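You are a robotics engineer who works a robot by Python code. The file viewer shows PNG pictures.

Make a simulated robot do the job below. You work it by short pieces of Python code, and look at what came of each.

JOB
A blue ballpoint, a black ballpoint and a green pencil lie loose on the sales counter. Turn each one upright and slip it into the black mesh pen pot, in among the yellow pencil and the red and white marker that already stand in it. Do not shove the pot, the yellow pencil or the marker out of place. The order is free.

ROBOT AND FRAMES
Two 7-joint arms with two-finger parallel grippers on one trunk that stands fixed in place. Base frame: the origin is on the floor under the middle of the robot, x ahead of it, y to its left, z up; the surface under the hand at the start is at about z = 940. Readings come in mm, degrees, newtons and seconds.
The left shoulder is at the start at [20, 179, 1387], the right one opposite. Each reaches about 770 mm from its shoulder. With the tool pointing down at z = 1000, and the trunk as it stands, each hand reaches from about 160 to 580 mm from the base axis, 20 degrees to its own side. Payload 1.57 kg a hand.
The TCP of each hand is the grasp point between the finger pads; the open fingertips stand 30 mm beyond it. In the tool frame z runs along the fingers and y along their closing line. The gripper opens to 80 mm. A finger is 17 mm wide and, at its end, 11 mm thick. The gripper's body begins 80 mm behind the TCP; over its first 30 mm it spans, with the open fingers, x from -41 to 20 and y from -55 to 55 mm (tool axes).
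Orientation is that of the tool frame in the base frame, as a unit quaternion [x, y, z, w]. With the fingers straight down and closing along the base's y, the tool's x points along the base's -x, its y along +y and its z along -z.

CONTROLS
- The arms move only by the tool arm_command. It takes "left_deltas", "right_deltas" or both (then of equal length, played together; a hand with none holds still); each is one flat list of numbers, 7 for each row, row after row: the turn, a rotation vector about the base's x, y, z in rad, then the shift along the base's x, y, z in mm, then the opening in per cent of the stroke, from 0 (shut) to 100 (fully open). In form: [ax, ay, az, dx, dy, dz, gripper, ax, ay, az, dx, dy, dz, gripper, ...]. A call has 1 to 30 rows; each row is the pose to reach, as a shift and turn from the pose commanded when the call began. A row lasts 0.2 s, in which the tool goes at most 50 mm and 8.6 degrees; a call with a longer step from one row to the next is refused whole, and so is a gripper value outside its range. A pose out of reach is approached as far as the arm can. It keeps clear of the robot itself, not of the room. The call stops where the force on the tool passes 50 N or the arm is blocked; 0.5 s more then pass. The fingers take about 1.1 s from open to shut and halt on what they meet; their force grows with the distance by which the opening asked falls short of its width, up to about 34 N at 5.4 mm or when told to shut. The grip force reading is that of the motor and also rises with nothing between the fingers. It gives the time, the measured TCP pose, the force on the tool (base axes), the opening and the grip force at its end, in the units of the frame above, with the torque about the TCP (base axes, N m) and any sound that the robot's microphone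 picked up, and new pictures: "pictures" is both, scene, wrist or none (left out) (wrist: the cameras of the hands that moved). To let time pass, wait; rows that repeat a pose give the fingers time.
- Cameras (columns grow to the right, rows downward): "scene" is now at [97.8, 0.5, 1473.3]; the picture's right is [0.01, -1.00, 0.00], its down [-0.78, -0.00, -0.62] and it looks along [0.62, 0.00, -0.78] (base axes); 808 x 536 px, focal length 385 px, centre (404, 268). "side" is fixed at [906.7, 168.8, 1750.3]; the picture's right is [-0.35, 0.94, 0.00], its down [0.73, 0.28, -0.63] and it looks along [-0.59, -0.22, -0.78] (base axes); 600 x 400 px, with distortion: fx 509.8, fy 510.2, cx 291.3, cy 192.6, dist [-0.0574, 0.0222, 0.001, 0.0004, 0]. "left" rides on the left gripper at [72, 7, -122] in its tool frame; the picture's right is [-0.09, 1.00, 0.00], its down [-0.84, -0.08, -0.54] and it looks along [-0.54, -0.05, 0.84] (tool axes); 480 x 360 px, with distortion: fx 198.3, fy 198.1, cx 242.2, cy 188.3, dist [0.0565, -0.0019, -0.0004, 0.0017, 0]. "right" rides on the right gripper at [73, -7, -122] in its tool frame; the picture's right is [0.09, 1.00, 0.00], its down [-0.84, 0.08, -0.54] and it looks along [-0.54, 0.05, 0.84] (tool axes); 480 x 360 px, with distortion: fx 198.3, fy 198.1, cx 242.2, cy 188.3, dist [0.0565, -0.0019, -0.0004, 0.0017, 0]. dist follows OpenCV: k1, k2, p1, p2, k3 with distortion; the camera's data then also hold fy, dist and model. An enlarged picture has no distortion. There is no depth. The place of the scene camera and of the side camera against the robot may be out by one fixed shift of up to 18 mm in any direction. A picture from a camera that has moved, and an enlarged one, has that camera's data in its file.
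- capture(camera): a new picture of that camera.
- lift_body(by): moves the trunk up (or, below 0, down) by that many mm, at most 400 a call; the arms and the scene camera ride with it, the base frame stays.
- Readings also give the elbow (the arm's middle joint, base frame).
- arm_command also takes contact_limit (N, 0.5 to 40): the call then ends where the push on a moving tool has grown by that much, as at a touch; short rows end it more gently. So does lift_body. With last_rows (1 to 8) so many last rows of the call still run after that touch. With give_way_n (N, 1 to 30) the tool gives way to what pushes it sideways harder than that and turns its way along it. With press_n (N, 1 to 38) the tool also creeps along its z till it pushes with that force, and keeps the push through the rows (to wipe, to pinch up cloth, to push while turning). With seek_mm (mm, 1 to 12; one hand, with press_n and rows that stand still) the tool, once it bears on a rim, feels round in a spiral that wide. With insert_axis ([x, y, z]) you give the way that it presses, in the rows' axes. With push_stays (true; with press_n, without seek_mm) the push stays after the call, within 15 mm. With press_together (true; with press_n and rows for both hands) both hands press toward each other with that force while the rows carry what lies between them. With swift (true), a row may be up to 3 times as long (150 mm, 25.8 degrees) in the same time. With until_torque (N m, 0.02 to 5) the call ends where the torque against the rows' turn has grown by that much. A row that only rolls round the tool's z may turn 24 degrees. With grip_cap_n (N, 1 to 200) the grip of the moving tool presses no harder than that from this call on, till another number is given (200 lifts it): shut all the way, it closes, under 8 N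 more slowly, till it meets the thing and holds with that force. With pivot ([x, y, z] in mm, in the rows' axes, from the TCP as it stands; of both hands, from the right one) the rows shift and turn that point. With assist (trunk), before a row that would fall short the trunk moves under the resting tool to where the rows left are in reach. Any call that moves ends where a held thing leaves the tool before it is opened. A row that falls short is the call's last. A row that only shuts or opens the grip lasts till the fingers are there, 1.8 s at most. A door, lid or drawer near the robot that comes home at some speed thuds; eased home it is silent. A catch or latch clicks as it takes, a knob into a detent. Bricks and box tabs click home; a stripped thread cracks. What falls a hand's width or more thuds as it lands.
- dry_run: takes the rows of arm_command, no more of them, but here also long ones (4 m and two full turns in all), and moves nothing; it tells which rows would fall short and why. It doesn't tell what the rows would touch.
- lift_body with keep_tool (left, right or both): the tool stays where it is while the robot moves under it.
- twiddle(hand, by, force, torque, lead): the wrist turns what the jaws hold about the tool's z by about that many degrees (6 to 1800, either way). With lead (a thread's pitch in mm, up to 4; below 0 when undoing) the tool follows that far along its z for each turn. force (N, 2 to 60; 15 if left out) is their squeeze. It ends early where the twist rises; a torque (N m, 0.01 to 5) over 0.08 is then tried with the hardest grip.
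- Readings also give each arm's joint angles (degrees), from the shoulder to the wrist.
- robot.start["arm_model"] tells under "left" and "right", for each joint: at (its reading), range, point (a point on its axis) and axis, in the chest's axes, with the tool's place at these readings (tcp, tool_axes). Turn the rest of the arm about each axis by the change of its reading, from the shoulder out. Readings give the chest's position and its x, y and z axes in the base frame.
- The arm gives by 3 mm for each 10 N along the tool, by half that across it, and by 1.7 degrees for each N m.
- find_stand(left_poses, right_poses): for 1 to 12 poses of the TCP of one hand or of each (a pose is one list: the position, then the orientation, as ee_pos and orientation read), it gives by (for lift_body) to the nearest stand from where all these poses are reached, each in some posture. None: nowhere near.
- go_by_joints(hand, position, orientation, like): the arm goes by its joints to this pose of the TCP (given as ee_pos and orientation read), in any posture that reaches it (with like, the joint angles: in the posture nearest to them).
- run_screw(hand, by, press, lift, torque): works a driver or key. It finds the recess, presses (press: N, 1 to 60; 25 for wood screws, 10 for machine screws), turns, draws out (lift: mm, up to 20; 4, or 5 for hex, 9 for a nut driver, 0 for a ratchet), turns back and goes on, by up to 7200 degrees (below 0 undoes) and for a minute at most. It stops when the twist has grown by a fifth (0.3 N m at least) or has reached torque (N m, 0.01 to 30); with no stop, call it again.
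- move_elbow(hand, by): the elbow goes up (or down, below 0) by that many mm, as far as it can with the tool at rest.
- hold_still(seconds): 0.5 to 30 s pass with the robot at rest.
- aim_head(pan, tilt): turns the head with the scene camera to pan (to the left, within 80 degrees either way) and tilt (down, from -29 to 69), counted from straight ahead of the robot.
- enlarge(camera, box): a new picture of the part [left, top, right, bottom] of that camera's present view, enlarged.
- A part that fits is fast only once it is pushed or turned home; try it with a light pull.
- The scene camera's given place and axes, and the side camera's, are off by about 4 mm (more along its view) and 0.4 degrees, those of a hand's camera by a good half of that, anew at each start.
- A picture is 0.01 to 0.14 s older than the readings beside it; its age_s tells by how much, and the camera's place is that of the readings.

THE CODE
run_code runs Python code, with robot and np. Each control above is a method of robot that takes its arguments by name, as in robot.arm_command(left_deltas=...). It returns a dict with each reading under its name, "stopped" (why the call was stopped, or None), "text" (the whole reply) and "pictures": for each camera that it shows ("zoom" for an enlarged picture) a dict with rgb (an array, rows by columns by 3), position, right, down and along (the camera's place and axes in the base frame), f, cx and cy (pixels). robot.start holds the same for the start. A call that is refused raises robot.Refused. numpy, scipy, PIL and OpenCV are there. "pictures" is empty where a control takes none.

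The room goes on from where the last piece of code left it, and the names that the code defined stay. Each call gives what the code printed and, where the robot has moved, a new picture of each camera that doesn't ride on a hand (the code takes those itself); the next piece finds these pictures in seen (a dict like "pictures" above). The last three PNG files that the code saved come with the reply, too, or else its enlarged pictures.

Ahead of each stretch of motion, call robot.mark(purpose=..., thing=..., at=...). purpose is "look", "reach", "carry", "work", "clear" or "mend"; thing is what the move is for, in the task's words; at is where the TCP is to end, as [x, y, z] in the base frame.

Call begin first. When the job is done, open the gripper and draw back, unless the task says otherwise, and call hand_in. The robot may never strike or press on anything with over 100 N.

Request:
begin()

```text
The code runs in /workdir/runs/start0.
time_s: 0.0
left_ee_pos: [387.9, 100.7, 1255.6]
left_orientation: [0.0, 1.0, 0.0, 0.0]
left_contact_force: [-0.1, -0.3, 0.9]
left_ft_torque: [0.0, -0.02, -0.01]
left_gripper_width: 80.1
left_finger_force: 0.1
left_joint angles: [87.8, 36.6, -71.6, 105.6, -87.1, 106.9, -110.9]
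left_elbow: [268.9, 330.9, 1386.2]
right_ee_pos: [376.1, -268.4, 1305.7]
right_orientation: [0.0, 1.0, 0.001, 0.0]
right_contact_force: [0.1, 0.0, -0.7]
right_ft_torque: [0.01, -0.01, 0.0]
right_gripper_width: 79.9
right_finger_force: 0.1
right_joint angles: [90.1, 60.4, -64.1, 104.0, -83.2, 115.2, -134.9]
right_elbow: [187.8, -418.1, 1399.1]
trunk travel left (down, up): [-440.0, 130.0]
chest position: [-0.8, 0.2, 1386.5]
chest axes: [[1.0, -0.0002, 0.0], [0.0002, 1.0, 0.0], [0.0, 0.0, 1.0]]
head pan, tilt: [0.3, 51.3]
at 0 s; pictures: scene, side
```

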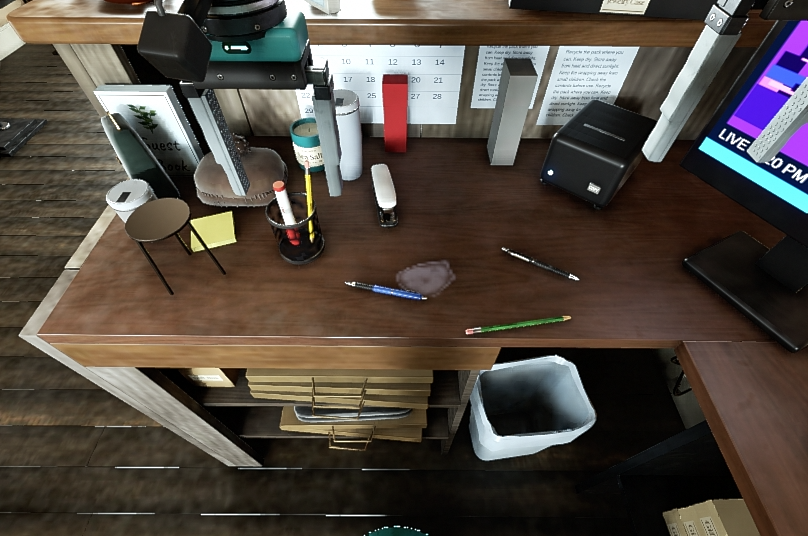

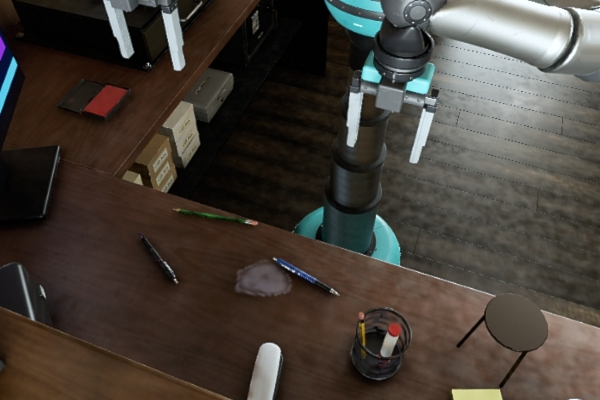

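```python
print(robot.start.keys())
for k,v in robot.start['pictures'].items():
    print(k,{a:(b if a!='rgb' else b.shape) for a,b in v.items()})
print(robot.start['arm_model'])
z1=robot.enlarge(camera='scene',box=[240,150,380,280])
z2=robot.enlarge(camera='scene',box=[330,230,600,350])
z3=robot.enlarge(camera='side',box=[320,290,440,390])
print({a:(b if a!='rgb' else b.shape) for a,b in z1['pictures']['zoom'].items()})
print(z1['text'])
```

```text
dict_keys(['stopped', 'text', 'time_s', 'left_ee_pos', 'left_orientation', 'left_contact_force', 'left_ft_torque', 'left_gripper_width', 'left_finger_force', 'left_joint angles', 'left_elbow', 'right_ee_pos', 'right_orientation', 'right_contact_force', 'right_ft_torque', 'right_gripper_width', 'right_finger_force', 'right_joint angles', 'right_elbow', 'trunk travel left (down, up)', 'chest position', 'chest axes', 'head pan, tilt', 'pictures', 'arm_model'])
scene {'position': array([9.7800e+01, 5.0000e-01, 1.4733e+03]), 'right': array([ 0.0052, -1.    ,  0.    ]), 'down': array([-0.7806, -0.004 , -0.625 ]), 'along': array([ 0.625 ,  0.0032, -0.7806]), 'f': 385.4, 'cx': 404.0, 'cy': 268.0, 'age_s': 0.016, 'rgb': (536, 808, 3)}
right {'position': array([ 301.4, -274.6, 1429.7]), 'right': array([-8.910e-02,  9.961e-01, -2.000e-04]), 'down': array([0.837 , 0.0751, 0.5419]), 'along': array([ 0.5398,  0.0481, -0.8404]), 'f': 198.3, 'cx': 242.2, 'cy': 188.3, 'fy': 198.1, 'dist': array([ 0.0565, -0.0019, -0.0004,  0.0017,  0.    ]), 'model': 'radial', 'age_s': 0.021, 'rgb': (360, 480, 3)}
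left {'position': array([ 314.2,  108.4, 1376.9]), 'right': array([ 0.0915,  0.9958, -0.001 ]), 'down': array([ 0.8373, -0.0764,  0.5414]), 'along': array([ 0.5391, -0.0504, -0.8408]), 'f': 198.3, 'cx': 242.2, 'cy': 188.3, 'fy': 198.1, 'dist': array([ 0.0565, -0.0019, -0.0004,  0.0017,  0.    ]), 'model': 'radial', 'age_s': 0.023, 'rgb': (360, 480, 3)}
side {'position': array([ 906.7,  168.8, 1750.3]), 'right': array([-0.3534,  0.9355,  0.    ]), 'down': array([ 0.728,  0.275, -0.628]), 'along': array([-0.5875, -0.2219, -0.7782]), 'f': 509.8, 'cx': 291.3, 'cy': 192.6, 'fy': 510.2, 'dist': array([-0.0574,  0.0222,  0.001 ,  0.0004,  0.    ]), 'model': 'radial', 'age_s': 0.073, 'rgb': (400, 600, 3)}
{'left': {'at': [87.77, 36.61, -71.62, 105.59, -87.07, 106.9, -110.88], 'range': [[-66.0, 170.0], [-23.0, 147.0], [-147.0, 147.0], [2.0, 144.0], [-164.0, 164.0], [-115.0, 115.0], [-172.0, 172.0]], 'point': [[20.0, 113.2, 0.0], [20.0, 179.2, 0.0], [90.1, 231.3, -2.7], [269.9, 331.3, -0.8], [325.5, 264.9, 25.6], [387.9, 101.5, 78.7], [387.8, 101.5, 23.7]], 'axis': [[0.0, -1.0, 0.0], [0.0388, 0.0, 0.9992], [-0.8021, -0.5964, 0.0312], [0.1511, -0.2531, -0.9556], [-0.341, 0.894, -0.2907], [0.9344, 0.3564, -0.0002], [0.0002, 0.0, 1.0]], 'slides': [False, False, False, False, False, False, False], 'tcp': [387.8, 101.5, -131.3], 'tool_axes': [[-1.0, 0.0001, 0.0002], [0.0001, 1.0, 0.0], [-0.0002, 0.0, -1.0]]}, 'right': {'at': [90.09, 60.42, -64.09, 103.96, -83.24, 115.16, -134.87], 'range': [[-66.0, 170.0], [-23.0, 147.0], [-147.0, 147.0], [2.0, 144.0], [-164.0, 164.0], [-115.0, 115.0], [-172.0, 172.0]], 'point': [[20.0, -113.2, 0.0], [20.0, -179.2, 0.0], [63.1, -255.2, 0.1], [185.9, -419.9, 12.6], [259.8, -385.6, 52.2], [376.6, -268.5, 129.9], [376.6, -268.5, 74.9]], 'axis': [[0.0, -1.0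, 0.0], [0.0016, 0.0, -1.0], [0.4937, -0.8696, 0.0008], [-0.3815, -0.2157, 0.8988], [0.6393, 0.6408, 0.4251], [-0.7079, 0.7063, 0.0], [-0.0001, -0.0001, -1.0]], 'slides': [False, False, False, False, False, False, False], 'tcp': [376.6, -268.5, -80.1], 'tool_axes': [[-1.0, 0.0011, 0.0001], [0.0011, 1.0, -0.0001], [-0.0001, -0.0001, -1.0]]}}
{'position': array([9.7800e+01, 5.0000e-01, 1.4733e+03]), 'right': array([ 0.0052, -1.    ,  0.    ]), 'down': array([-0.7806, -0.004 , -0.625 ]), 'along': array([ 0.625 ,  0.0032, -0.7806]), 'f': 1589.0, 'cx': 791.6, 'cy': 486.5, 'age_s': 0.016, 'rgb': (536, 808, 3)}
4.12 times; it has an f, cx and cy of its own
at 0 s; pictures: 002_zoom.png, 003_zoom.png, 004_zoom.png
```

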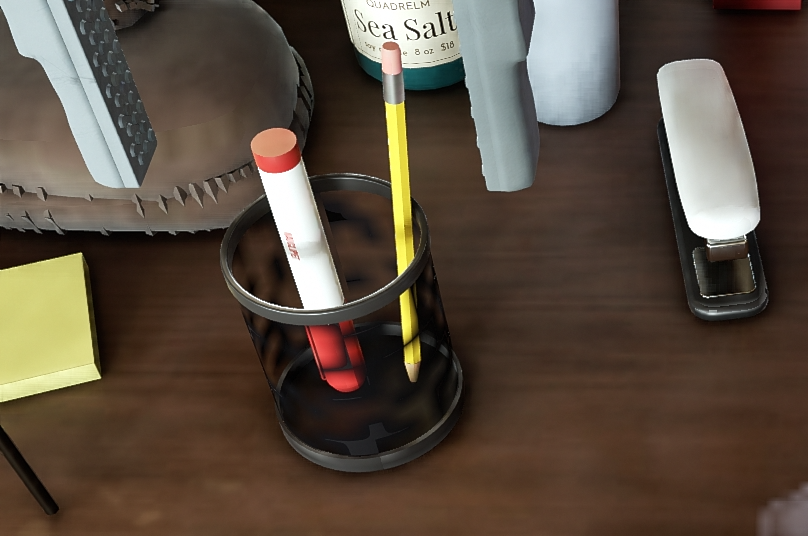

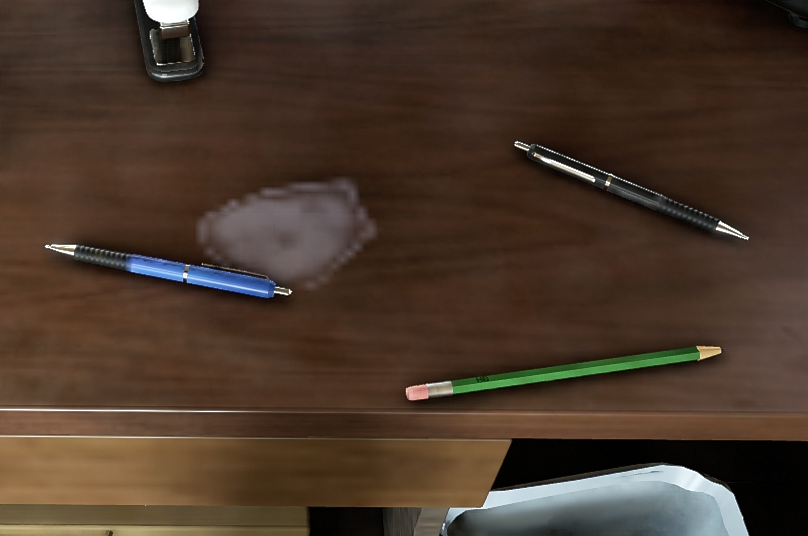

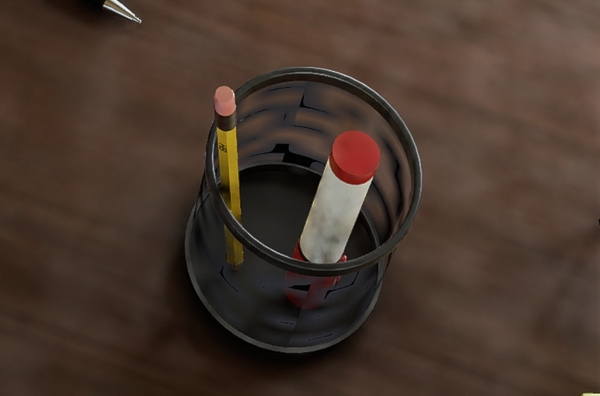

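```python
from PIL import Image
import cv2
z4=robot.enlarge(camera='side',box=[120,180,360,320])
L0=robot.capture(camera='left')['pictures']['left']
R0=robot.capture(camera='right')['pictures']['right']
Image.fromarray(z4['pictures']['zoom']['rgb']).save('a.png')
Image.fromarray(L0['rgb']).resize((960,720),Image.LANCZOS).save('b.png')
Image.fromarray(R0['rgb']).resize((960,720),Image.LANCZOS).save('c.png')
for z in (z1,z2,z3,z4):
    print({a:(b if a!='rgb' else b.shape) for a,b in z['pictures']['zoom'].items()})
```

```text
{'position': array([9.7800e+01, 5.0000e-01, 1.4733e+03]), 'right': array([ 0.0052, -1.    ,  0.    ]), 'down': array([-0.7806, -0.004 , -0.625 ]), 'along': array([ 0.625 ,  0.0032, -0.7806]), 'f': 1589.0, 'cx': 791.6, 'cy': 486.5, 'age_s': 0.016, 'rgb': (536, 808, 3)}
{'position': array([9.7800e+01, 5.0000e-01, 1.4733e+03]), 'right': array([ 0.0052, -1.    ,  0.    ]), 'down': array([-0.7806, -0.004 , -0.625 ]), 'along': array([ 0.625 ,  0.0032, -0.7806]), 'f': 1153.4, 'cx': 221.5, 'cy': 202.2, 'age_s': 0.016, 'rgb': (536, 808, 3)}
{'position': array([ 906.7,  168.8, 1750.3]), 'right': array([-0.3534,  0.9355,  0.    ]), 'down': array([ 0.728,  0.275, -0.628]), 'along': array([-0.5875, -0.2219, -0.7782]), 'f': 1979.2, 'cx': -47.8, 'cy': -378.7, 'age_s': 0.073, 'rgb': (396, 600, 3)}
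{'position': array([ 906.7,  168.8, 1750.3]), 'right': array([-0.3534,  0.9355,  0.    ]), 'down': array([ 0.728,  0.275, -0.628]), 'along': array([-0.5875, -0.2219, -0.7782]), 'f': 1264.3, 'cx': 428.8, 'cy': 54.3, 'age_s': 0.073, 'rgb': (396, 600, 3)}
at 0 s; pictures: a.png, b.png, c.png
```

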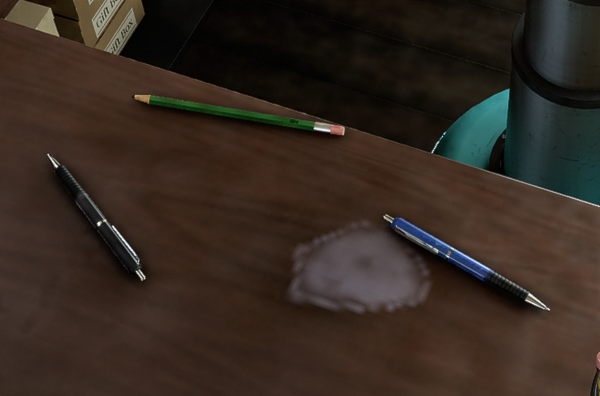

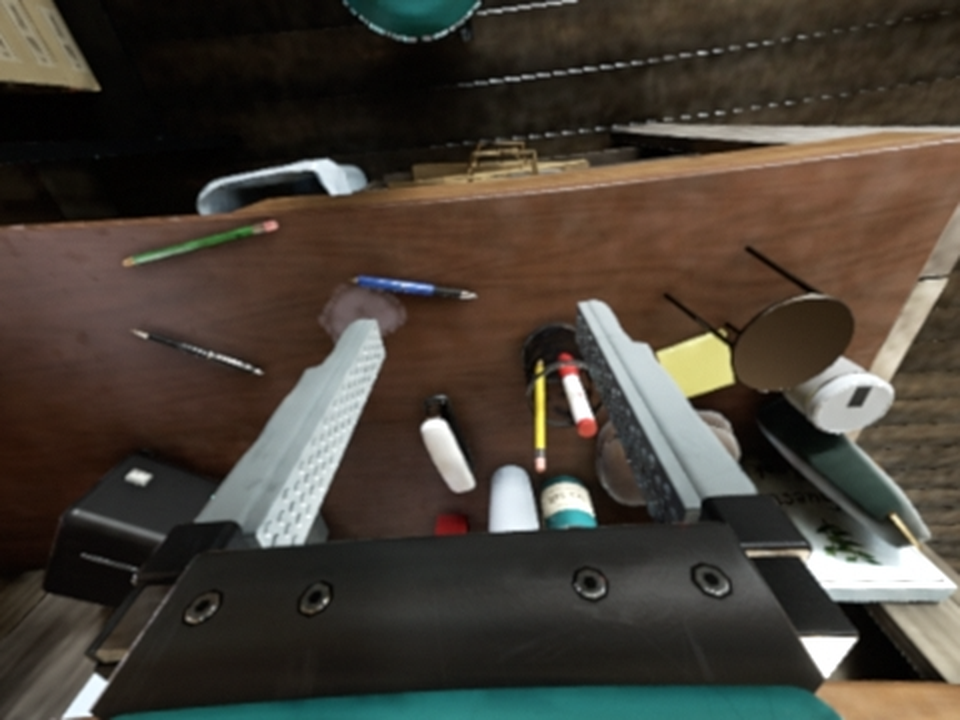

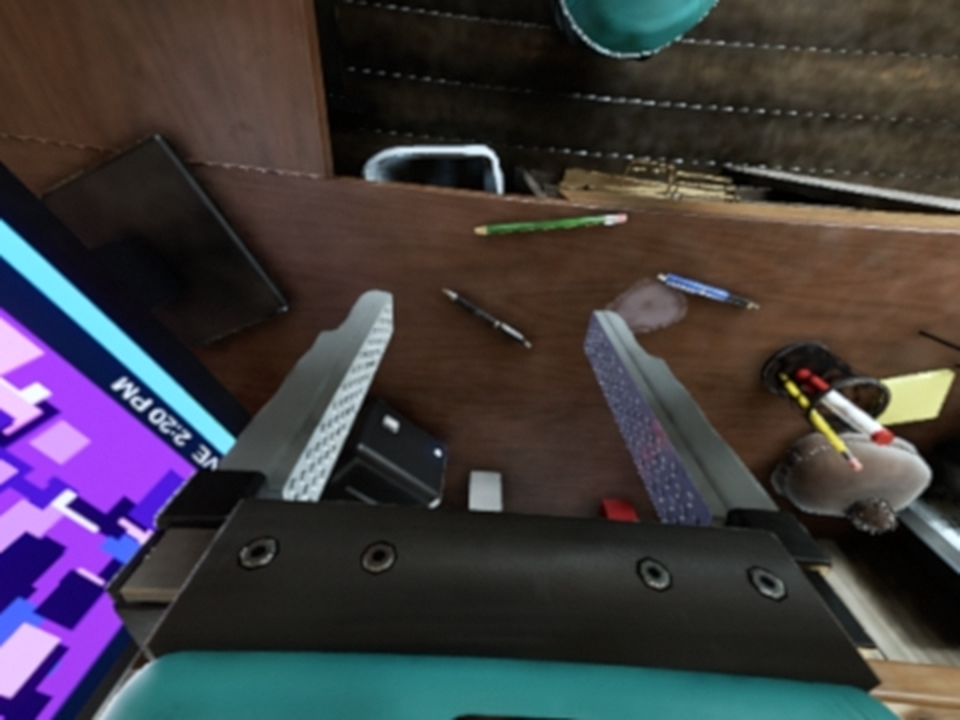

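```python
def ray(P,u,v):
    fy=P.get('fy',P['f'])
    if 'dist' in P and P['dist'] is not None:
        K=np.array([[P['f'],0,P['cx']],[0,fy,P['cy']],[0,0,1]])
        x,y=cv2.undistortPoints(np.array([[[u,v]]],float),K,np.array(P['dist'],float))[0,0]
    else:
        x,y=(u-P['cx'])/P['f'],(v-P['cy'])/fy
    d=x*np.array(P['right'])+y*np.array(P['down'])+np.array(P['along'])
    return np.array(P['position'],float),d/np.linalg.norm(d)
def onz(P,u,v,z):
    o,d=ray(P,u,v); return o+d*(z-o[2])/d[2]
def tri(obs):
    A=np.zeros((3,3));b=np.zeros(3);rs=[]
    for P,u,v in obs:
        o,d=ray(P,u,v);M=np.eye(3)-np.outer(d,d);A+=M;b+=M@o;rs.append((o,M))
    p=np.linalg.solve(A,b)
    return p.round(1),[round(float(np.linalg.norm(M@(p-o))),1) for o,M in rs]
def proj(P,p):
    q=np.array(p,float)-P['position']
    x,y,z=q@P['right'],q@P['down'],q@P['along']
    x/=z;y/=z
    if 'dist' in P and P['dist'] is not None:
        k1,k2,p1,p2,k3=P['dist'];r2=x*x+y*y;s=1+k1*r2+k2*r2**2+k3*r2**3
        x,y=x*s+2*p1*x*y+p2*(r2+2*x*x),y*s+p1*(r2+2*y*y)+2*p2*x*y
    return np.array([P['cx']+P['f']*x,P['cy']+P.get('fy',P['f'])*y])
Z1,Z2,Z3,Z4=[z['pictures']['zoom'] for z in (z1,z2,z3,z4)]
pts={'blue_tip':[(Z2,45,246),(Z4,550,310),(L0,238.5,148),(R0,379.5,153)],
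'blue_end':[(Z2,292,292),(Z4,384,216),(L0,175.5,140),(R0,328.5,138)],
'black_tip':[(Z2,749,239),(Z4,47,154),(L0,65.5,165.5),(R0,221.5,145)],
'black_end':[(Z2,515,143),(Z4,144,280),(L0,131.5,186.5),(R0,265.5,173.5)],
'green_tip':[(Z2,722,350),(Z4,134,97),(L0,61,132),(R0,237.5,115.5)],
'green_end':[(Z2,406,394),(Z4,345,131),(L0,138.5,112.5),(R0,313.5,109)],
'yel_top':[(Z1,390,47),(Z3,224,94),(L0,270,234),(R0,429,233)],
'mark_top':[(Z1,274,142),(Z3,356,153),(L0,292.5,214.5),(R0,443,219)],
'yel_bot':[(Z1,414,381),(Z3,236,270)]}
for k,o in pts.items():
    print(k,tri(o),'fixed',tri(o[:2]), 'hands',tri(o[2:]) if len(o)>2 else '')
    if 'top' not in k: print('    ',[onz(*a,945).round(0)[:2] for a in o])
e1=robot.enlarge(camera='left',box=[230,150,340,245])
e2=robot.enlarge(camera='right',box=[365,160,470,245])
e3=robot.enlarge(camera='scene',box=[0,0,808,150])
```

```text
blue_tip (array([481.8,  95.1, 944.5]), [9.1, 6.0, 11.0, 6.3]) fixed (array([486.3, 101.7, 948. ]), [0.8, 0.8]) hands (array([474.7,  84.6, 954.4]), [2.6, 2.6])
     [array([488., 103.]), array([485., 101.]), array([481.,  84.]), array([475.,  91.])]
blue_end (array([451.5, -43.5, 945. ]), [8.6, 6.2, 9.7, 6.0]) fixed (array([456. , -36.7, 947.3]), [0.2, 0.2]) hands (array([446.5, -51. , 951.5]), [1.7, 1.7])
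     [array([457., -37.]), array([455., -37.]), array([450., -54.]), array([447., -48.])]
black_tip (array([ 490.7, -306.6,  946.7]), [8.9, 6.7, 10.5, 6.0]) fixed (array([ 495.2, -299.8,  945.5]), [0.7, 0.7]) hands (array([ 484.2, -310.1,  956.8]), [1.7, 1.7])
     [array([ 495., -299.]), array([ 495., -301.]), array([ 491., -322.]), array([ 487., -311.])]
black_end (array([ 561.3, -183.6,  946.7]), [9.0, 6.5, 11.2, 4.7]) fixed (array([ 566. , -176.4,  947.6]), [0.5, 0.5]) hands (array([ 553. , -188.9,  956.4]), [0.6, 0.6])
     [array([ 568., -177.]), array([ 565., -178.]), array([ 560., -197.]), array([ 558., -187.])]
green_tip (array([ 416.9, -271.8,  945.7]), [8.9, 7.4, 10.9, 6.5]) fixed (array([ 422.2, -265.2,  944. ]), [0.4, 0.4]) hands (array([ 411. , -275.9,  956.4]), [1.6, 1.6])
     [array([ 421., -264.]), array([ 423., -265.]), array([ 415., -287.]), array([ 412., -276.])]
green_end (array([ 389.1, -100.6,  945.4]), [8.5, 6.5, 10.2, 6.3]) fixed (array([394. , -94.1, 945.3]), [0.6, 0.6]) hands (array([ 384.4, -107.3,  954. ]), [2.1, 2.1])
     [array([394., -94.]), array([394., -95.]), array([ 388., -112.]), array([ 384., -104.])]
yel_top (array([ 587.1,  145.3, 1114. ]), [7.0, 5.1, 10.8, 5.0]) fixed (array([ 590.9,  150.6, 1116.5]), [0.8, 0.8]) hands (array([ 575.4,  133.3, 1122.7]), [1.9, 1.9])
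mark_top (array([ 574.8,  194.4, 1078.8]), [7.4, 5.5, 11.9, 6.0]) fixed (array([ 578.8,  199.8, 1081.8]), [0.8, 0.8]) hands (array([ 561. ,  178.7, 1091.1]), [2.1, 2.1])
yel_bot (array([579.9, 171.6, 946. ]), [0.9, 0.9]) fixed (array([579.9, 171.6, 946. ]), [0.9, 0.9]) hands 
     [array([581., 173.]), array([580., 171.])]
at 0 s; pictures: 008_zoom.png, 009_zoom.png, 010_zoom.png
```

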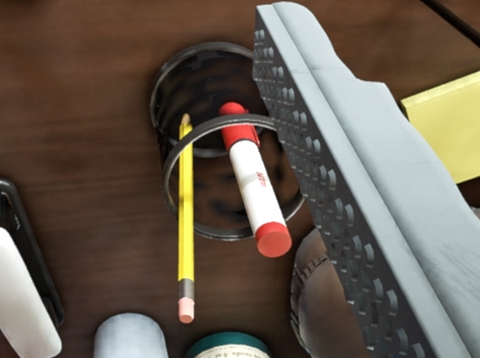

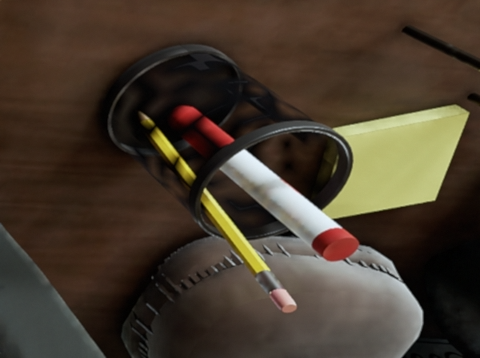

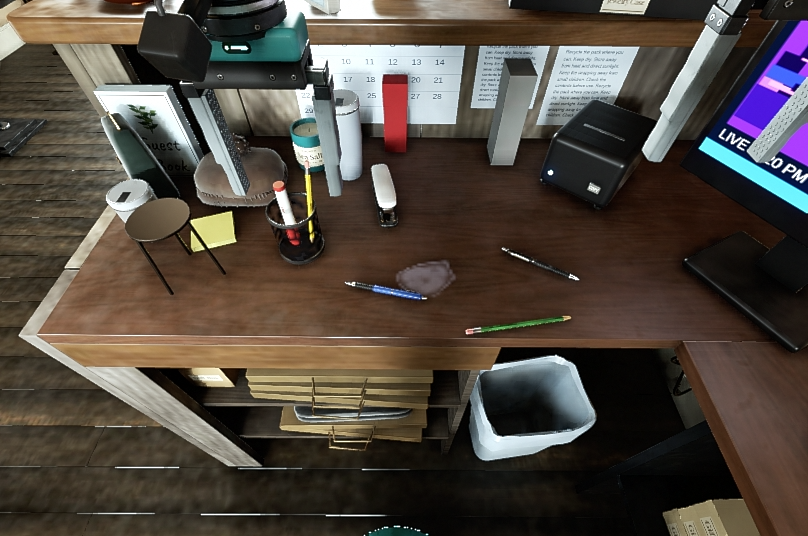

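```python
f1=robot.enlarge(camera='scene',box=[200,130,360,215])['pictures']['zoom']
f2=robot.enlarge(camera='side',box=[325,95,445,175])['pictures']['zoom']
f3=robot.enlarge(camera='side',box=[95,0,215,80])['pictures']['zoom']
f4=robot.enlarge(camera='scene',box=[630,80,790,180])['pictures']['zoom']
from scipy.spatial.transform import Rotation as Ro
def tips(h):
    p=np.array(robot.start[h+'_ee_pos']);R=Ro.from_quat(robot.start[h+'_orientation'])
    return [p+R.apply([x,y,30]) for x in(-8.5,8.5) for y in (-51,-40,40,51)]
def draw(P,ps,col=(255,0,0)):
    im=P['rgb'].copy()
    for p in ps:
        u,v=proj(P,p);cv2.circle(im,(int(round(u)),int(round(v))),2,col,-1)
    return im
Image.fromarray(np.vstack([draw(f1,tips('left')),draw(f4,tips('right'))])).save('a.png')
Image.fromarray(np.vstack([draw(f2,tips('left')),draw(f3,tips('right'))])).save('b.png')
Image.fromarray(np.vstack([draw(L0,tips('left')),draw(R0,tips('right'))])).resize((960,1440)).save('c.png')
```

```text
at 0 s; pictures: a.png, b.png, c.png
```

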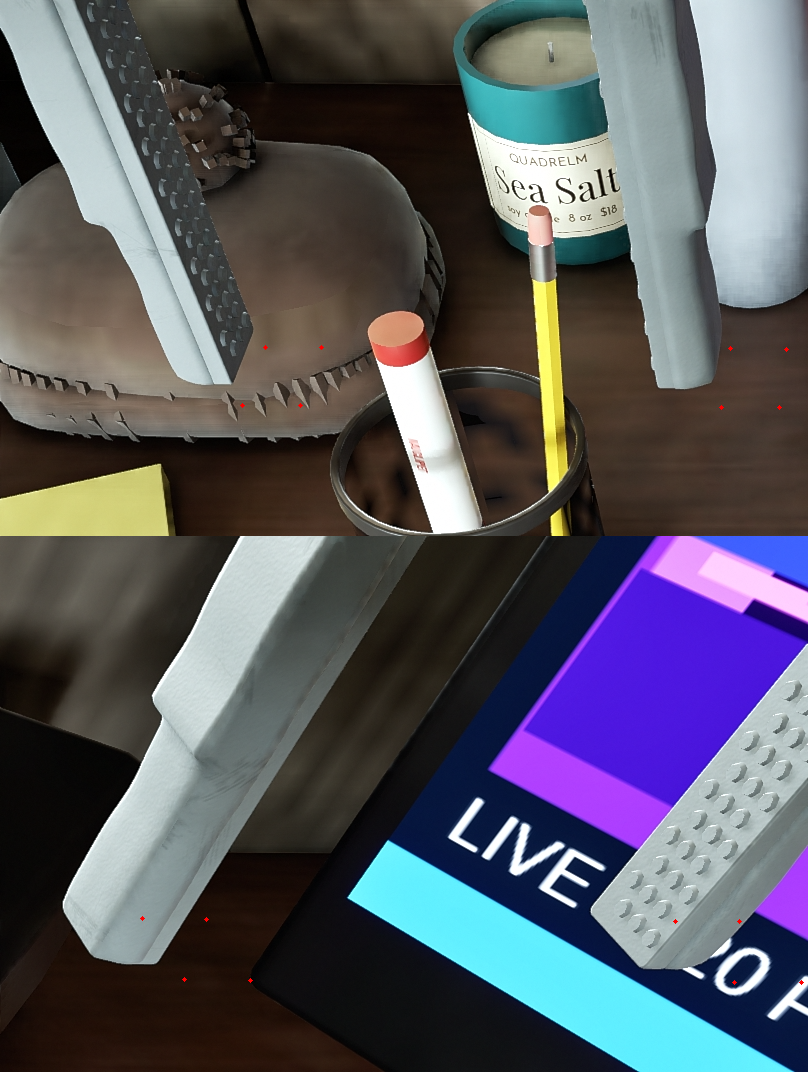

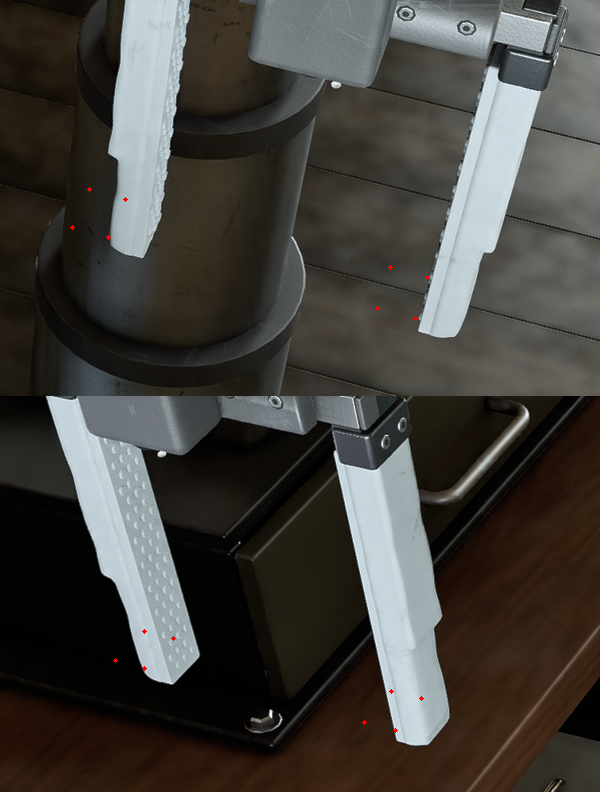

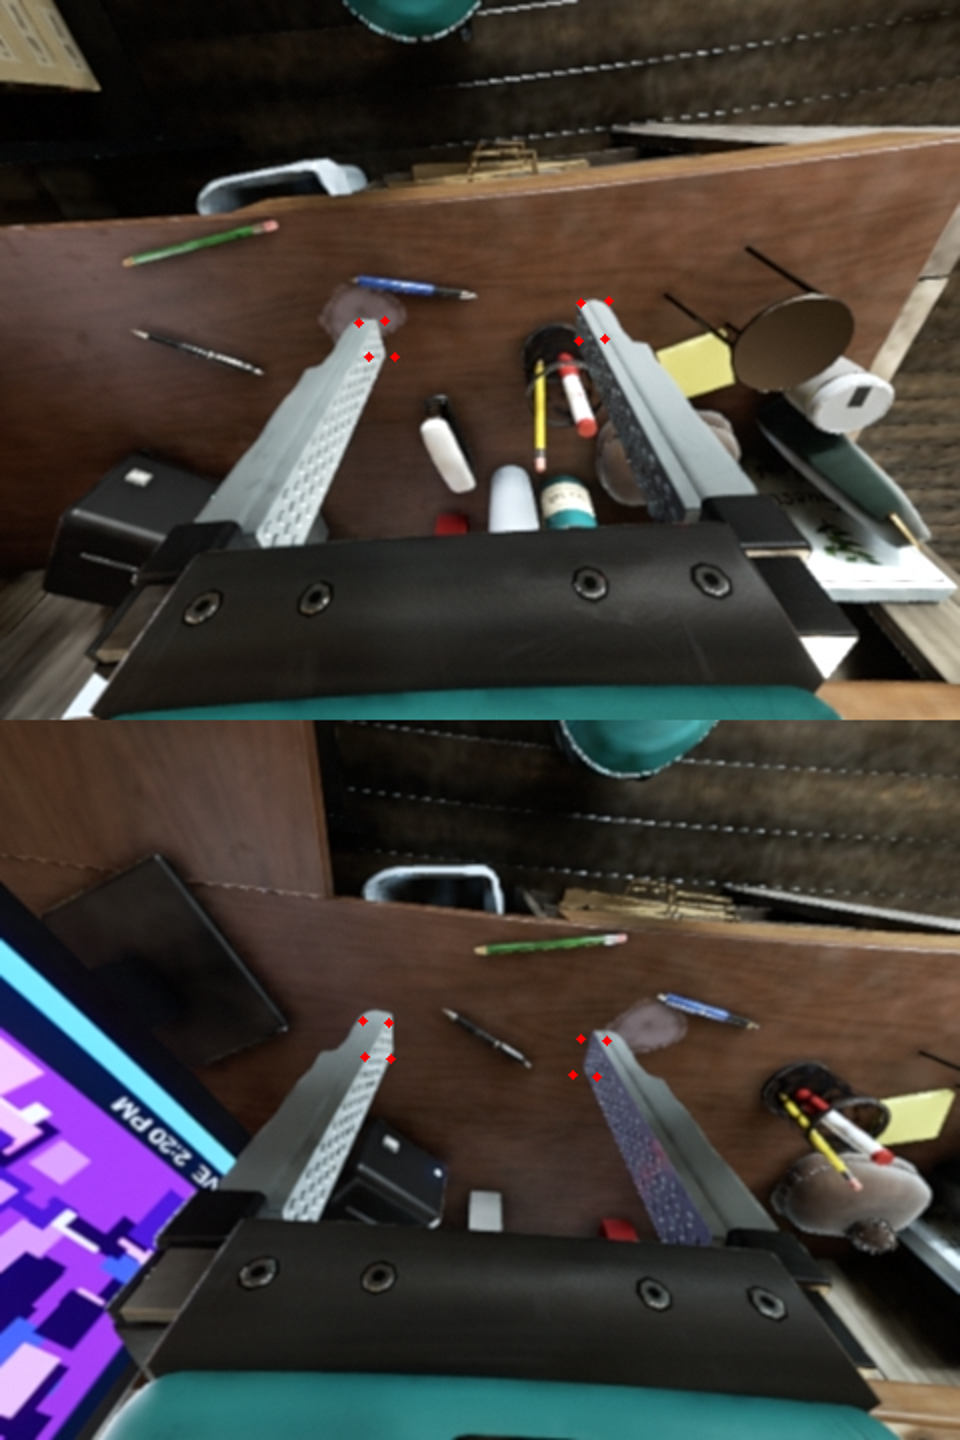

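```python
from scipy.optimize import least_squares
E1,E2=e1['pictures']['zoom'],e2['pictures']['zoom']
S0=robot.start['pictures']['scene'];D0=robot.start['pictures']['side']
cam_of={}
for n,Ps in dict(scene=[Z1,Z2,f1,f4,S0],side=[Z3,Z4,f2,f3,D0],left=[L0,E1],right=[R0,E2]).items():
    for P in Ps: P['name']=n
lp=np.array(robot.start['left_ee_pos']);rp=np.array(robot.start['right_ee_pos'])
known=[(f1,233,383,lp,-1,1),(f1,253,329,lp,1,1),(f1,657,388,lp,-1,-1),
(f4,159,428,rp,-1,1),(f4,646,432,rp,-1,-1),(f4,591,376,rp,1,-1),
(f2,144,257,lp,1,-1),(f2,161,222,lp,-1,-1),(f2,419,333,lp,1,1),
(f3,172,288,rp,1,-1),(f3,199,259,rp,-1,-1),(f3,397,346,rp,1,1),
(L0,188,160,lp,-1,-1),(L0,192.3,176,lp,1,-1),(L0,289.3,151.5,lp,-1,1),(L0,288,168.5,lp,1,1),
(R0,195.3,146.5,rp,-1,-1),(R0,196.3,164.5,rp,1,-1),(R0,297,155.5,rp,-1,1),(R0,292.3,173,rp,1,1)]
pts['yel_top']=[(Z1,390,47),(Z3,224,94),(E1,186,318),(E2,290,308)]
pts['mark_top']=[(Z1,274,142),(Z3,356,153),(E1,274,243),(E2,340,248)]
pts['yel_bot']=[(Z1,414,381),(Z3,236,270),(E1,186,114),(E2,139,112)]
names=list(pts);cams=['scene','side','left','right']
def corr(P,e):
    Q=dict(P);R=Ro.from_rotvec(e[3:6])
    Q['position']=P['position']+e[:3]
    for k in('right','down','along'):Q[k]=R.apply(P[k])
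    return Q
def unpack(x):
    sh=x[:3];E={}
    for i,c in enumerate(cams):
        e=x[3+6*i:9+6*i].copy()
        if i<2:e[:3]+=sh
        E[c]=e
    return E,x[27:].reshape(-1,3)
def res(x):
    E,X=unpack(x);r=[x[:3]/12]
    for i in range(4):
        s=1 if i<2 else .55
        r+= [x[3+6*i:6+6*i]/(3*s),x[6+6*i:9+6*i]/np.radians(.3*s)]
    for P,u,v,p,sx,sy in known:
        sig=max(.7,P['f']/600)
        r.append((proj(corr(P,E[P['name']]),p+[8*sx,40.3*sy,-30])-[u,v])/sig)
    for k,p in zip(names,X):
        for P,u,v in pts[k]:
            r.append((proj(corr(P,E[P['name']]),p)-[u,v])/(.7 if P['f']<300 else 1.5))
    return np.concatenate(r)
x0=np.r_[np.zeros(27),np.concatenate([tri(pts[k])[0] for k in names])]
s=least_squares(res,x0);E,X=unpack(s.x)
print(s.cost,s.x[:3])
for c in cams:print(c,E[c][:3].round(1),np.degrees(E[c][3:]).round(2))
PT=dict(zip(names,X))
for k in names:print(k,PT[k].round(1))
def C(P): return corr(P,E[P['name']])
# rim fit (outer edge top)
rim=[(Z1,[(221,255),(240,212),(345,174),(390,182),(430,235),(245,293),(300,312),(360,303),(410,272)]),
(Z3,[(206,160),(240,88),(305,68),(370,88),(422,180),(400,235),(325,270),(250,245)]),
(E2,[(190,195),(230,142),(300,121),(352,160),(335,200)]),(E1,[(163,175),(190,130),(240,116),(230,240),(180,218),(295,208)])]
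def rr(x):
    return [np.linalg.norm(onz(C(P),u,v,x[2])[:2]-x[:2])-x[3] for P,l in rim for u,v in l]
s2=least_squares(rr,[560,170,1040,40]);print('rim',s2.x,np.round(s2.fun,1))
print('marker bottom',tri([(C(Z1),345,380),(C(Z3),303,293),(C(E1),232,110),(C(E2),182,114)]))
for k in('blue','black','green'):
    d=PT[k+'_tip']-PT[k+'_end'];print(k,np.linalg.norm(d),np.degrees(np.arctan2(d[1],d[0])))
print('stool top',tri([(C(S0),157,219),(C(D0),516,321),(C(L0),396.5,170.5)]))
print('stapler top front',tri([(C(S0),387,206),(C(D0),270,344),(C(L0),217,210)]))
print('monitor base corner',tri([(C(S0),684,260),(C(D0),45,217),(C(R0),143,154)]))
```

```text
27.285467662804926 [ -3.50734115 -11.41197891  -0.30697948]
scene [ -3.1 -11.7  -0.6] [-0.29  0.1  -0.02]
side [ -4.2 -11.8  -0. ] [-0.05  0.05  0.07]
left [ 1.9  1.2 -2.7] [ 0.19 -0.05  0.11]
right [ 5.2 -2.8 -3. ] [ 0.03 -0.11 -0.03]
blue_tip [481.3  87.5 946.7]
blue_end [451.5 -50.7 946.3]
black_tip [ 490.9 -313.4  946.2]
black_end [ 561.2 -190.3  947.3]
green_tip [ 417.3 -278.9  945.2]
green_end [ 389.5 -107.8  945.3]
yel_top [ 585.8  137.1 1115.4]
mark_top [ 573.6  186.2 1080.1]
yel_bot [574.5 157.9 945.2]
rim [ 563.66510844  173.65518217 1038.04987874   41.07996175] [ 0.1  1.4  0.6  0.4 -0.6 -2.3 -2.5 -2.7 -2.1 -1.2 -1.2 -0.8  0.1  0.2
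 -1.  -0.9 -0.6  2.6  5.9  2.4 -0.3  2.5 -0.7  2.1  0.7  0.9 -2.6 -0.8]
marker bottom (array([573.8, 187.5, 945.8]), [0.7, 1.6, 0.6, 0.7])
blue 141.32212905118462 77.82662585126499
black 141.81198916695857 -119.71531043497643
green 173.3364404521693 -80.7756112761182
stool top (array([ 498. ,  348.1, 1075.6]), [1.3, 1.3, 1.6])
stapler top front (array([622.1,  18.5, 991.4]), [1.8, 3.5, 2.6])
monitor base corner (array([ 529.4, -504.2,  955. ]), [1.1, 3.0, 3.7])
at 0 s; pictures: none, as the robot has not moved
```

```python
from scipy.spatial.transform import Slerp
def az(a): a=np.radians(a); return np.array([np.cos(a),np.sin(a),0.])
UP=np.array([0,0,1.])
def frame(x,z):
    z=np.array(z,float);z/=np.linalg.norm(z);x=np.array(x,float);x=x-z*(x@z);x/=np.linalg.norm(x)
    return Ro.from_matrix(np.c_[x,np.cross(z,x),z])
def framex(x,z):
    x=np.array(x,float);x/=np.linalg.norm(x);z=np.array(z,float);z=z-x*(x@z)
    return frame(x,z)
def pickpose(k,s,z=972.):
    t=PT[k+'_tip']-PT[k+'_end'];t[2]=0;t/=np.linalg.norm(t)
    p=PT[k+'_tip']-s*t;p[2]=z
    return p,frame(-t,-UP)
def placepose(tip,rimxy,h,s):
    u=np.r_[rimxy,1038.]-tip;u/=np.linalg.norm(u);R=framex(u,az(h))
    return np.array(tip)-R.apply([-s,0,26]),R
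plan={'blue':('left',pickpose('blue',112),placepose(np.array([548,182,945.]),[547,200],0,112)),
'black':('right',pickpose('black',112),placepose(np.array([547,170,945.]),[534,178],55,112)),
'green':('right',pickpose('green',122),placepose(np.array([548,160,945.]),[549,146],50,122))}
for k,(h,a,b) in plan.items():
    print(k,a[0].round(),b[0].round(),b[1].apply([0,0,1]).round(2))
pl=lambda pr:list(map(float,np.r_[pr[0],pr[1].as_quat()]))
print(robot.find_stand(left_poses=[pl(plan['blue'][1]),pl(plan['blue'][2])],right_poses=[pl(plan[k][i]) for k in('black','green') for i in(1,2)])['text'])
state=dict(robot.start)
def pose(h): return np.array(state[h+'_ee_pos'],float),Ro.from_quat(state[h+'_orientation'])
def rows(h,seq,base=None):
    p0,R0_=base or pose(h);out=[]
    for p,R,g in seq: out+=list((R*R0_.inv()).as_rotvec())+list(p-p0)+[g]
    return [float(v) for v in out]
def seqof(k):
    h,a,b=plan[k]
    return [(a[0]+60*UP,a[1],45),(a[0],a[1],45),(a[0]+100*UP,a[1],45),(b[0]+120*UP,b[1],45),(b[0],b[1],45),(b[0]-b[1].apply([0,0,60])+20*UP,b[1],45)]
print(robot.dry_run(left_deltas=rows('left',seqof('blue')))['text'])
print(robot.dry_run(right_deltas=rows('right',seqof('black')+seqof('green')))['text'])
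```

```text
blue [458. -22. 972.] [ 521.  203. 1055.] [1.   0.   0.01]
black [ 546. -216.  972.] [ 517.  158. 1055.] [0.57 0.82 0.01]
green [ 398. -158.  972.] [ 532.  122. 1063.] [0.65 0.75 0.11]
by: -200.0
left hand would fall short: row 4, 5, 6 (row 4: joint 3, 5, 7 at its end (1 is at the shoulder); short by 42.0 mm and 38.0 degrees; another posture of the arm reaches the last pose; with assist the robot looks for a place from which the rows are in reach)
right hand would fall short: row 2 (row 2: the arm is stretched; short by 7.0 mm and 0.0 degrees; another posture of the arm reaches the last pose; with assist the robot looks for a place from which the rows are in reach)
at 0 s; pictures: scene, side
```

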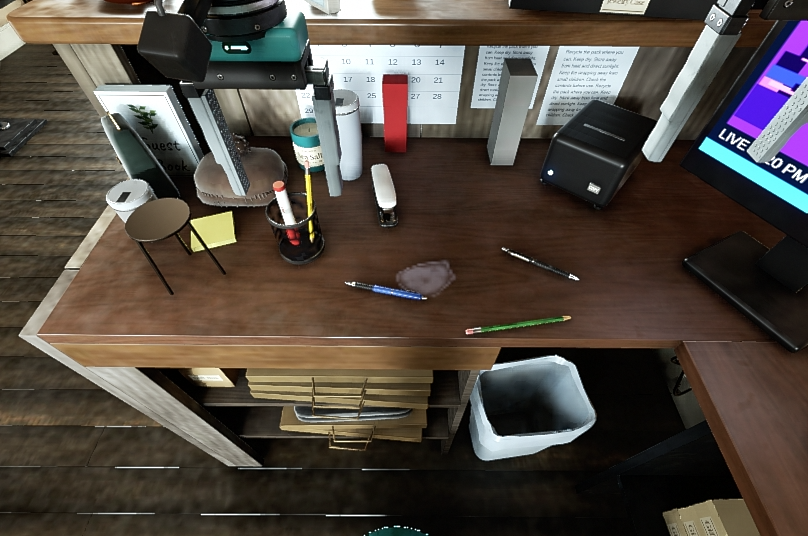

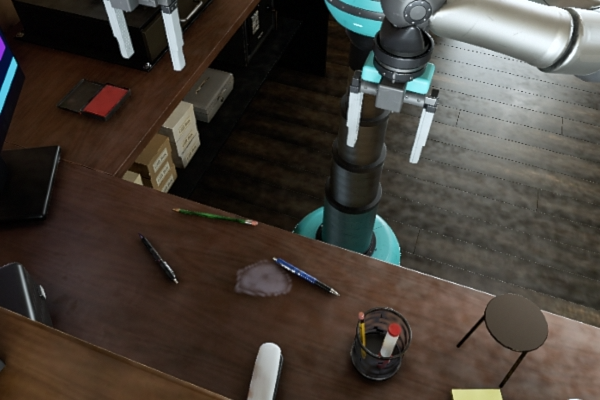

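```python
AM=robot.start['arm_model']
def fk(h,q,cz):
    m=AM[h];R=np.eye(3);t=np.array([-0.8,0.2,cz]);J=[]
    for i in range(7):
        p=np.array(m['point'][i]);J.append(R@p+t)
        Ri=Ro.from_rotvec(np.array(m['axis'][i])*np.radians(q[i]-m['at'][i])).as_matrix()
        t=t+R@(p-Ri@p);R=R@Ri
    return R@np.array(m['tcp'])+t,Ro.from_matrix(R@np.array(m['tool_axes']).T),np.array(J)
def ik(h,p,R,q0,cz,wc=.02):
    rg=np.array(AM[h]['range']);mid=rg.mean(1);hw=(rg[:,1]-rg[:,0])/2
    def r(q):
        a,b,_=fk(h,q,cz)
        return np.r_[a-p,np.degrees((b*R.inv()).as_rotvec())*3,.05*(q-q0),wc*30*((q-mid)/hw)**3]
    s=least_squares(r,np.clip(q0,rg[:,0]+.01,rg[:,1]-.01),bounds=(rg[:,0],rg[:,1]))
    return s.x,np.linalg.norm(s.fun[:6])
def sim(h,seq,cz,q=None):
    q=np.array(state[h+'_joint angles'] if q is None else q,float);p0,R0_,_=fk(h,q,cz)
    for p,R,g in seq:
        n=max(2,int(np.degrees((R*R0_.inv()).magnitude())/12),int(np.linalg.norm(p-p0)/60));sl=Slerp([0,1],Ro.concatenate([R0_,R]));em=0;m6=999
        for s in np.linspace(0,1,n+1)[1:]:
            q,e=ik(h,p0+(p-p0)*s,sl(s),q,cz);em=max(em,e);m6=min(m6,abs(q[5]))
        J=fk(h,q,cz)[2];print(p.round(),q.round(),'err',round(em,1),'min6',round(m6),'elb',J[3].round(),'wr',J[5].round());p0,R0_=p,R
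    return q
print('right black, green');q=sim('right',seqof('black')+seqof('green'),1286)
for hh in(0,-15):
    plan['blue']=('left',pickpose('blue',112),placepose(np.array([548,182,945.]),[547,200],hh,112))
    for cz in (1286,1186):
        print('left',hh,cz);sim('left',seqof('blue'),cz)
plan['blue']=('right',pickpose('blue',112),placepose(np.array([548,182,945.]),[547,200],50,112))
_,a,b=plan['blue'];fl=Ro.from_rotvec([0,0,np.pi])
plan['blue']=('right',(a[0],a[1]*fl),(b[0],b[1]*fl))
print('right blue, camera under');sim('right',seqof('blue'),1286)
```

```text
right black, green
[ 546. -216. 1032.] [  80.   28.  -77.   51. -102.   91.  -38.] err 0.0 min6 91 elb [ 287. -291. 1245.] wr [ 546. -216. 1242.]
[ 546. -216.  972.] [  75.   25.  -79.   45. -103.   83.  -41.] err 0.0 min6 83 elb [ 286. -279. 1219.] wr [ 546. -216. 1182.]
[ 546. -216. 1072.] [  84.   28.  -78.   52. -100.   95.  -38.] err 0.0 min6 89 elb [ 288. -293. 1265.] wr [ 546. -216. 1282.]
[ 517.  158. 1175.] [  46.   13.  -53.   93. -141.   20.   -3.] err 0.0 min6 20 elb [ 240. -222. 1099.] wr [ 397.  -14. 1173.]
[ 517.  158. 1055.] [  43.   13.  -66.   77. -140.   -3.   -5.] err 0.0 min6 3 elb [ 226. -222. 1084.] wr [ 396.  -14. 1053.]
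[ 482.  109. 1075.] [  36.   24.  -59.   95. -140.    4.   -7.] err 0.0 min6 1 elb [ 193. -274. 1071.] wr [ 362.  -63. 1073.]
[ 398. -158. 1032.] [ 81.  47. -87. 106. -97.  88. -40.] err 0.1 min6 14 elb [ 235. -374. 1253.] wr [ 398. -158. 1242.]
[ 398. -158.  972.] [  75.   46.  -91.  103. -103.   81.  -41.] err 0.0 min6 81 elb [ 234. -369. 1228.] wr [ 398. -158. 1182.]
[ 398. -158. 1072.] [ 86.  48. -85. 107. -92.  92. -40.] err 0.0 min6 87 elb [ 236. -375. 1272.] wr [ 398. -158. 1282.]
[ 532.  122. 1183.] [  39.   12.  -44.   94. -142.   18.    5.] err 0.1 min6 18 elb [ 216. -218. 1073.] wr [ 396.  -36. 1160.]
[ 532.  122. 1063.] [  38.   14.  -59.   78. -141.   -7.    6.] err 0.1 min6 6 elb [ 208. -228. 1068.] wr [ 396.  -36. 1041.]
[ 494.   77. 1076.] [  29.   24.  -53.   95. -140.   -1.    3.] err 0.0 min6 1 elb [ 169. -275. 1054.] wr [ 358.  -81. 1054.]
left 0 1286
[ 458.  -22. 1032.] [  80.   10.  -83.   73. -101.   92.  -40.] err 0.0 min6 92 elb [ 307.  202. 1237.] wr [ 458.  -22. 1242.]
[458. -22. 972.] [  74.    9.  -86.   69. -105.   86.  -42.] err 0.0 min6 86 elb [ 301.  196. 1209.] wr [ 458.  -22. 1182.]
[ 458.  -22. 1072.] [ 84.  10. -82.  74. -98.  95. -40.] err 0.0 min6 91 elb [ 310.  203. 1261.] wr [ 458.  -22. 1282.]
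[ 521.  203. 1175.] [  13.  -16.   16.  124. -164.   48.  -19.] err 0.5 min6 46 elb [ 111.  106. 1018.] wr [ 311.  203. 1172.]
[ 521.  203. 1055.] [   1.   -7.   11.  108. -150.   21.  -24.] err 0.0 min6 21 elb [ 52. 148. 997.] wr [ 311.  203. 1053.]
[ 461.  203. 1074.] [  -9.  -10.   11.  123. -151.   26.  -23.] err 0.0 min6 24 elb [ -0. 136. 997.] wr [ 251.  203. 1072.]
left 0 1186
[ 458.  -22. 1032.] [ 91.  10. -80.  72. -92. 100. -40.] err 0.0 min6 100 elb [ 311.  200. 1197.] wr [ 458.  -22. 1242.]
[458. -22. 972.] [ 86.  10. -84.  74. -95.  94. -39.] err 0.0 min6 94 elb [ 310.  204. 1168.] wr [ 458.  -22. 1182.]
[ 458.  -22. 1072.] [ 96.   9. -80.  70. -88. 102. -40.] err 0.0 min6 98 elb [ 309.  196. 1223.] wr [ 458.  -22. 1282.]
[ 521.  203. 1175.] [  29.  -15.   19.  128. -164.   67.  -18.] err 15.5 min6 54 elb [181. 112. 952.] wr [ 311.  223. 1161.]
[ 521.  203. 1055.] [  13.  -22.   20.  122. -159.   46.  -30.] err 3.9 min6 46 elb [106.  81. 925.] wr [ 311.  203. 1053.]
[ 461.  203. 1074.] [   5.  -22.   18.  137. -159.   53.  -25.] err 0.0 min6 49 elb [ 69.  78. 916.] wr [ 251.  203. 1072.]
left -15 1286
[ 458.  -22. 1032.] [  80.   10.  -83.   73. -101.   92.  -40.] err 0.0 min6 92 elb [ 307.  202. 1237.] wr [ 458.  -22. 1242.]
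[458. -22. 972.] [  74.    9.  -86.   69. -105.   86.  -42.] err 0.0 min6 86 elb [ 301.  196. 1209.] wr [ 458.  -22. 1182.]
[ 458.  -22. 1072.] [ 84.  10. -82.  74. -98.  95. -40.] err 0.0 min6 91 elb [ 310.  203. 1261.] wr [ 458.  -22. 1282.]
[ 522.  210. 1173.] [   9.   38.   -8.  119. -164.   26.   35.] err 0.1 min6 26 elb [  85.  354. 1060.] wr [ 319.  262. 1161.]
[ 522.  210. 1053.] [   2.   30.  -11.  102. -164.    4.   24.] err 0.0 min6 4 elb [  55.  320. 1032.] wr [ 319.  262. 1041.]
[ 464.  225. 1070.] [ -12.   33.   -2.  116. -161.    6.   23.] err 0.0 min6 5 elb [  -3.  335. 1039.] wr [ 261.  277. 1058.]
left -15 1186
[ 458.  -22. 1032.] [ 91.  10. -80.  72. -92. 100. -40.] err 0.0 min6 100 elb [ 311.  200. 1197.] wr [ 458.  -22. 1242.]
[458. -22. 972.] [ 86.  10. -84.  74. -95.  94. -39.] err 0.0 min6 94 elb [ 310.  204. 1168.] wr [ 458.  -22. 1182.]
[ 458.  -22. 1072.] [ 96.   9. -80.  70. -88. 102. -40.] err 0.0 min6 98 elb [ 309.  196. 1223.] wr [ 458.  -22. 1282.]
[ 522.  210. 1173.] [  28.   55.  -19.  124. -164.   38.   56.] err 0.1 min6 34 elb [ 127.  411. 1044.] wr [ 319.  262. 1161.]
[ 522.  210. 1053.] [   7.   36.   -8.  117. -164.   22.   32.] err 0.1 min6 22 elb [ 78. 346. 953.] wr [ 319.  262. 1041.]
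[ 464.  225. 1070.] [  -6.   39.    3.  130. -161.   25.   33.] err 0.0 min6 24 elb [ 25. 363. 958.] wr [ 261.  277. 1058.]
right blue, camera under
[ 458.  -22. 1032.] [  78.   18.  -81.   79. -102.   93.  -18.] err 0.0 min6 93 elb [ 300. -241. 1233.] wr [ 458.  -22. 1242.]
[458. -22. 972.] [  73.   17.  -85.   76. -106.   86.  -19.] err 0.0 min6 86 elb [ 295. -236. 1206.] wr [ 458.  -22. 1182.]
[ 458.  -22. 1072.] [ 83.  18. -80.  80. -98.  96. -17.] err 0.0 min6 91 elb [ 303. -242. 1256.] wr [ 458.  -22. 1282.]
[ 530.  184. 1179.] [  48.    4.  -50.   91. -155.   36. -172.] err 19.0 min6 36 elb [ 249. -177. 1105.] wr [ 393.   27. 1207.]
[ 530.  184. 1059.] [  40.    5.  -56.   78. -160.   17. -172.] err 0.0 min6 17 elb [ 220. -180. 1073.] wr [ 393.   27. 1087.]
[ 491.  139. 1087.] [  35.   15.  -54.   98. -162.   26. -169.] err 0.0 min6 22 elb [ 198. -231. 1060.] wr [ 354.  -18. 1116.]
at 0 s; pictures: none, as the robot has not moved
```

```python
for hh in(-8,-12,-16,-20,-25):
  for rimxy,tip in (([547,200],[548,182,945.]),([544,196],[550,186,945.])):
    plan['blue']=('left',pickpose('blue',112),placepose(np.array(tip),rimxy,hh,112))
    print(hh,rimxy,robot.dry_run(left_deltas=rows('left',seqof('blue')))['text'][:200])
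print('legs',onz(C(S0),224,274,941).round(),onz(C(S0),172,293,941).round(),onz(C(S0),190,252,941).round(),onz(C(D0),458,346,941).round())
print('stool edge',onz(C(S0),190,210,1075).round(),onz(C(D0),485,315,1075).round())
print(robot.dry_run(left_deltas=rows('left',seqof('blue'))))
```

```text
-8 [547, 200] left hand would fall short: row 4, 5, 6 (row 4: joint 3, 5 at its end (1 is at the shoulder); short by 53.0 mm and 49.0 degrees; another posture of the arm reaches the last pose; with assist the robot
-8 [544, 196] every row is in reach
-12 [547, 200] every row is in reach
-12 [544, 196] every row is in reach
-16 [547, 200] every row is in reach
-16 [544, 196] every row is in reach
-20 [547, 200] every row is in reach
-20 [544, 196] every row is in reach
-25 [547, 200] every row is in reach
-25 [544, 196] every row is in reach
legs [503. 301. 941.] [462. 376. 941.] [553. 377. 941.] [498. 298. 941.]
stool edge [ 520.  309. 1075.] [ 505.  304. 1075.]
{'stopped': None, 'text': 'every row is in reach', 'every row is in reach': '', 'pictures': {}}
at 0 s; pictures: scene, side
```

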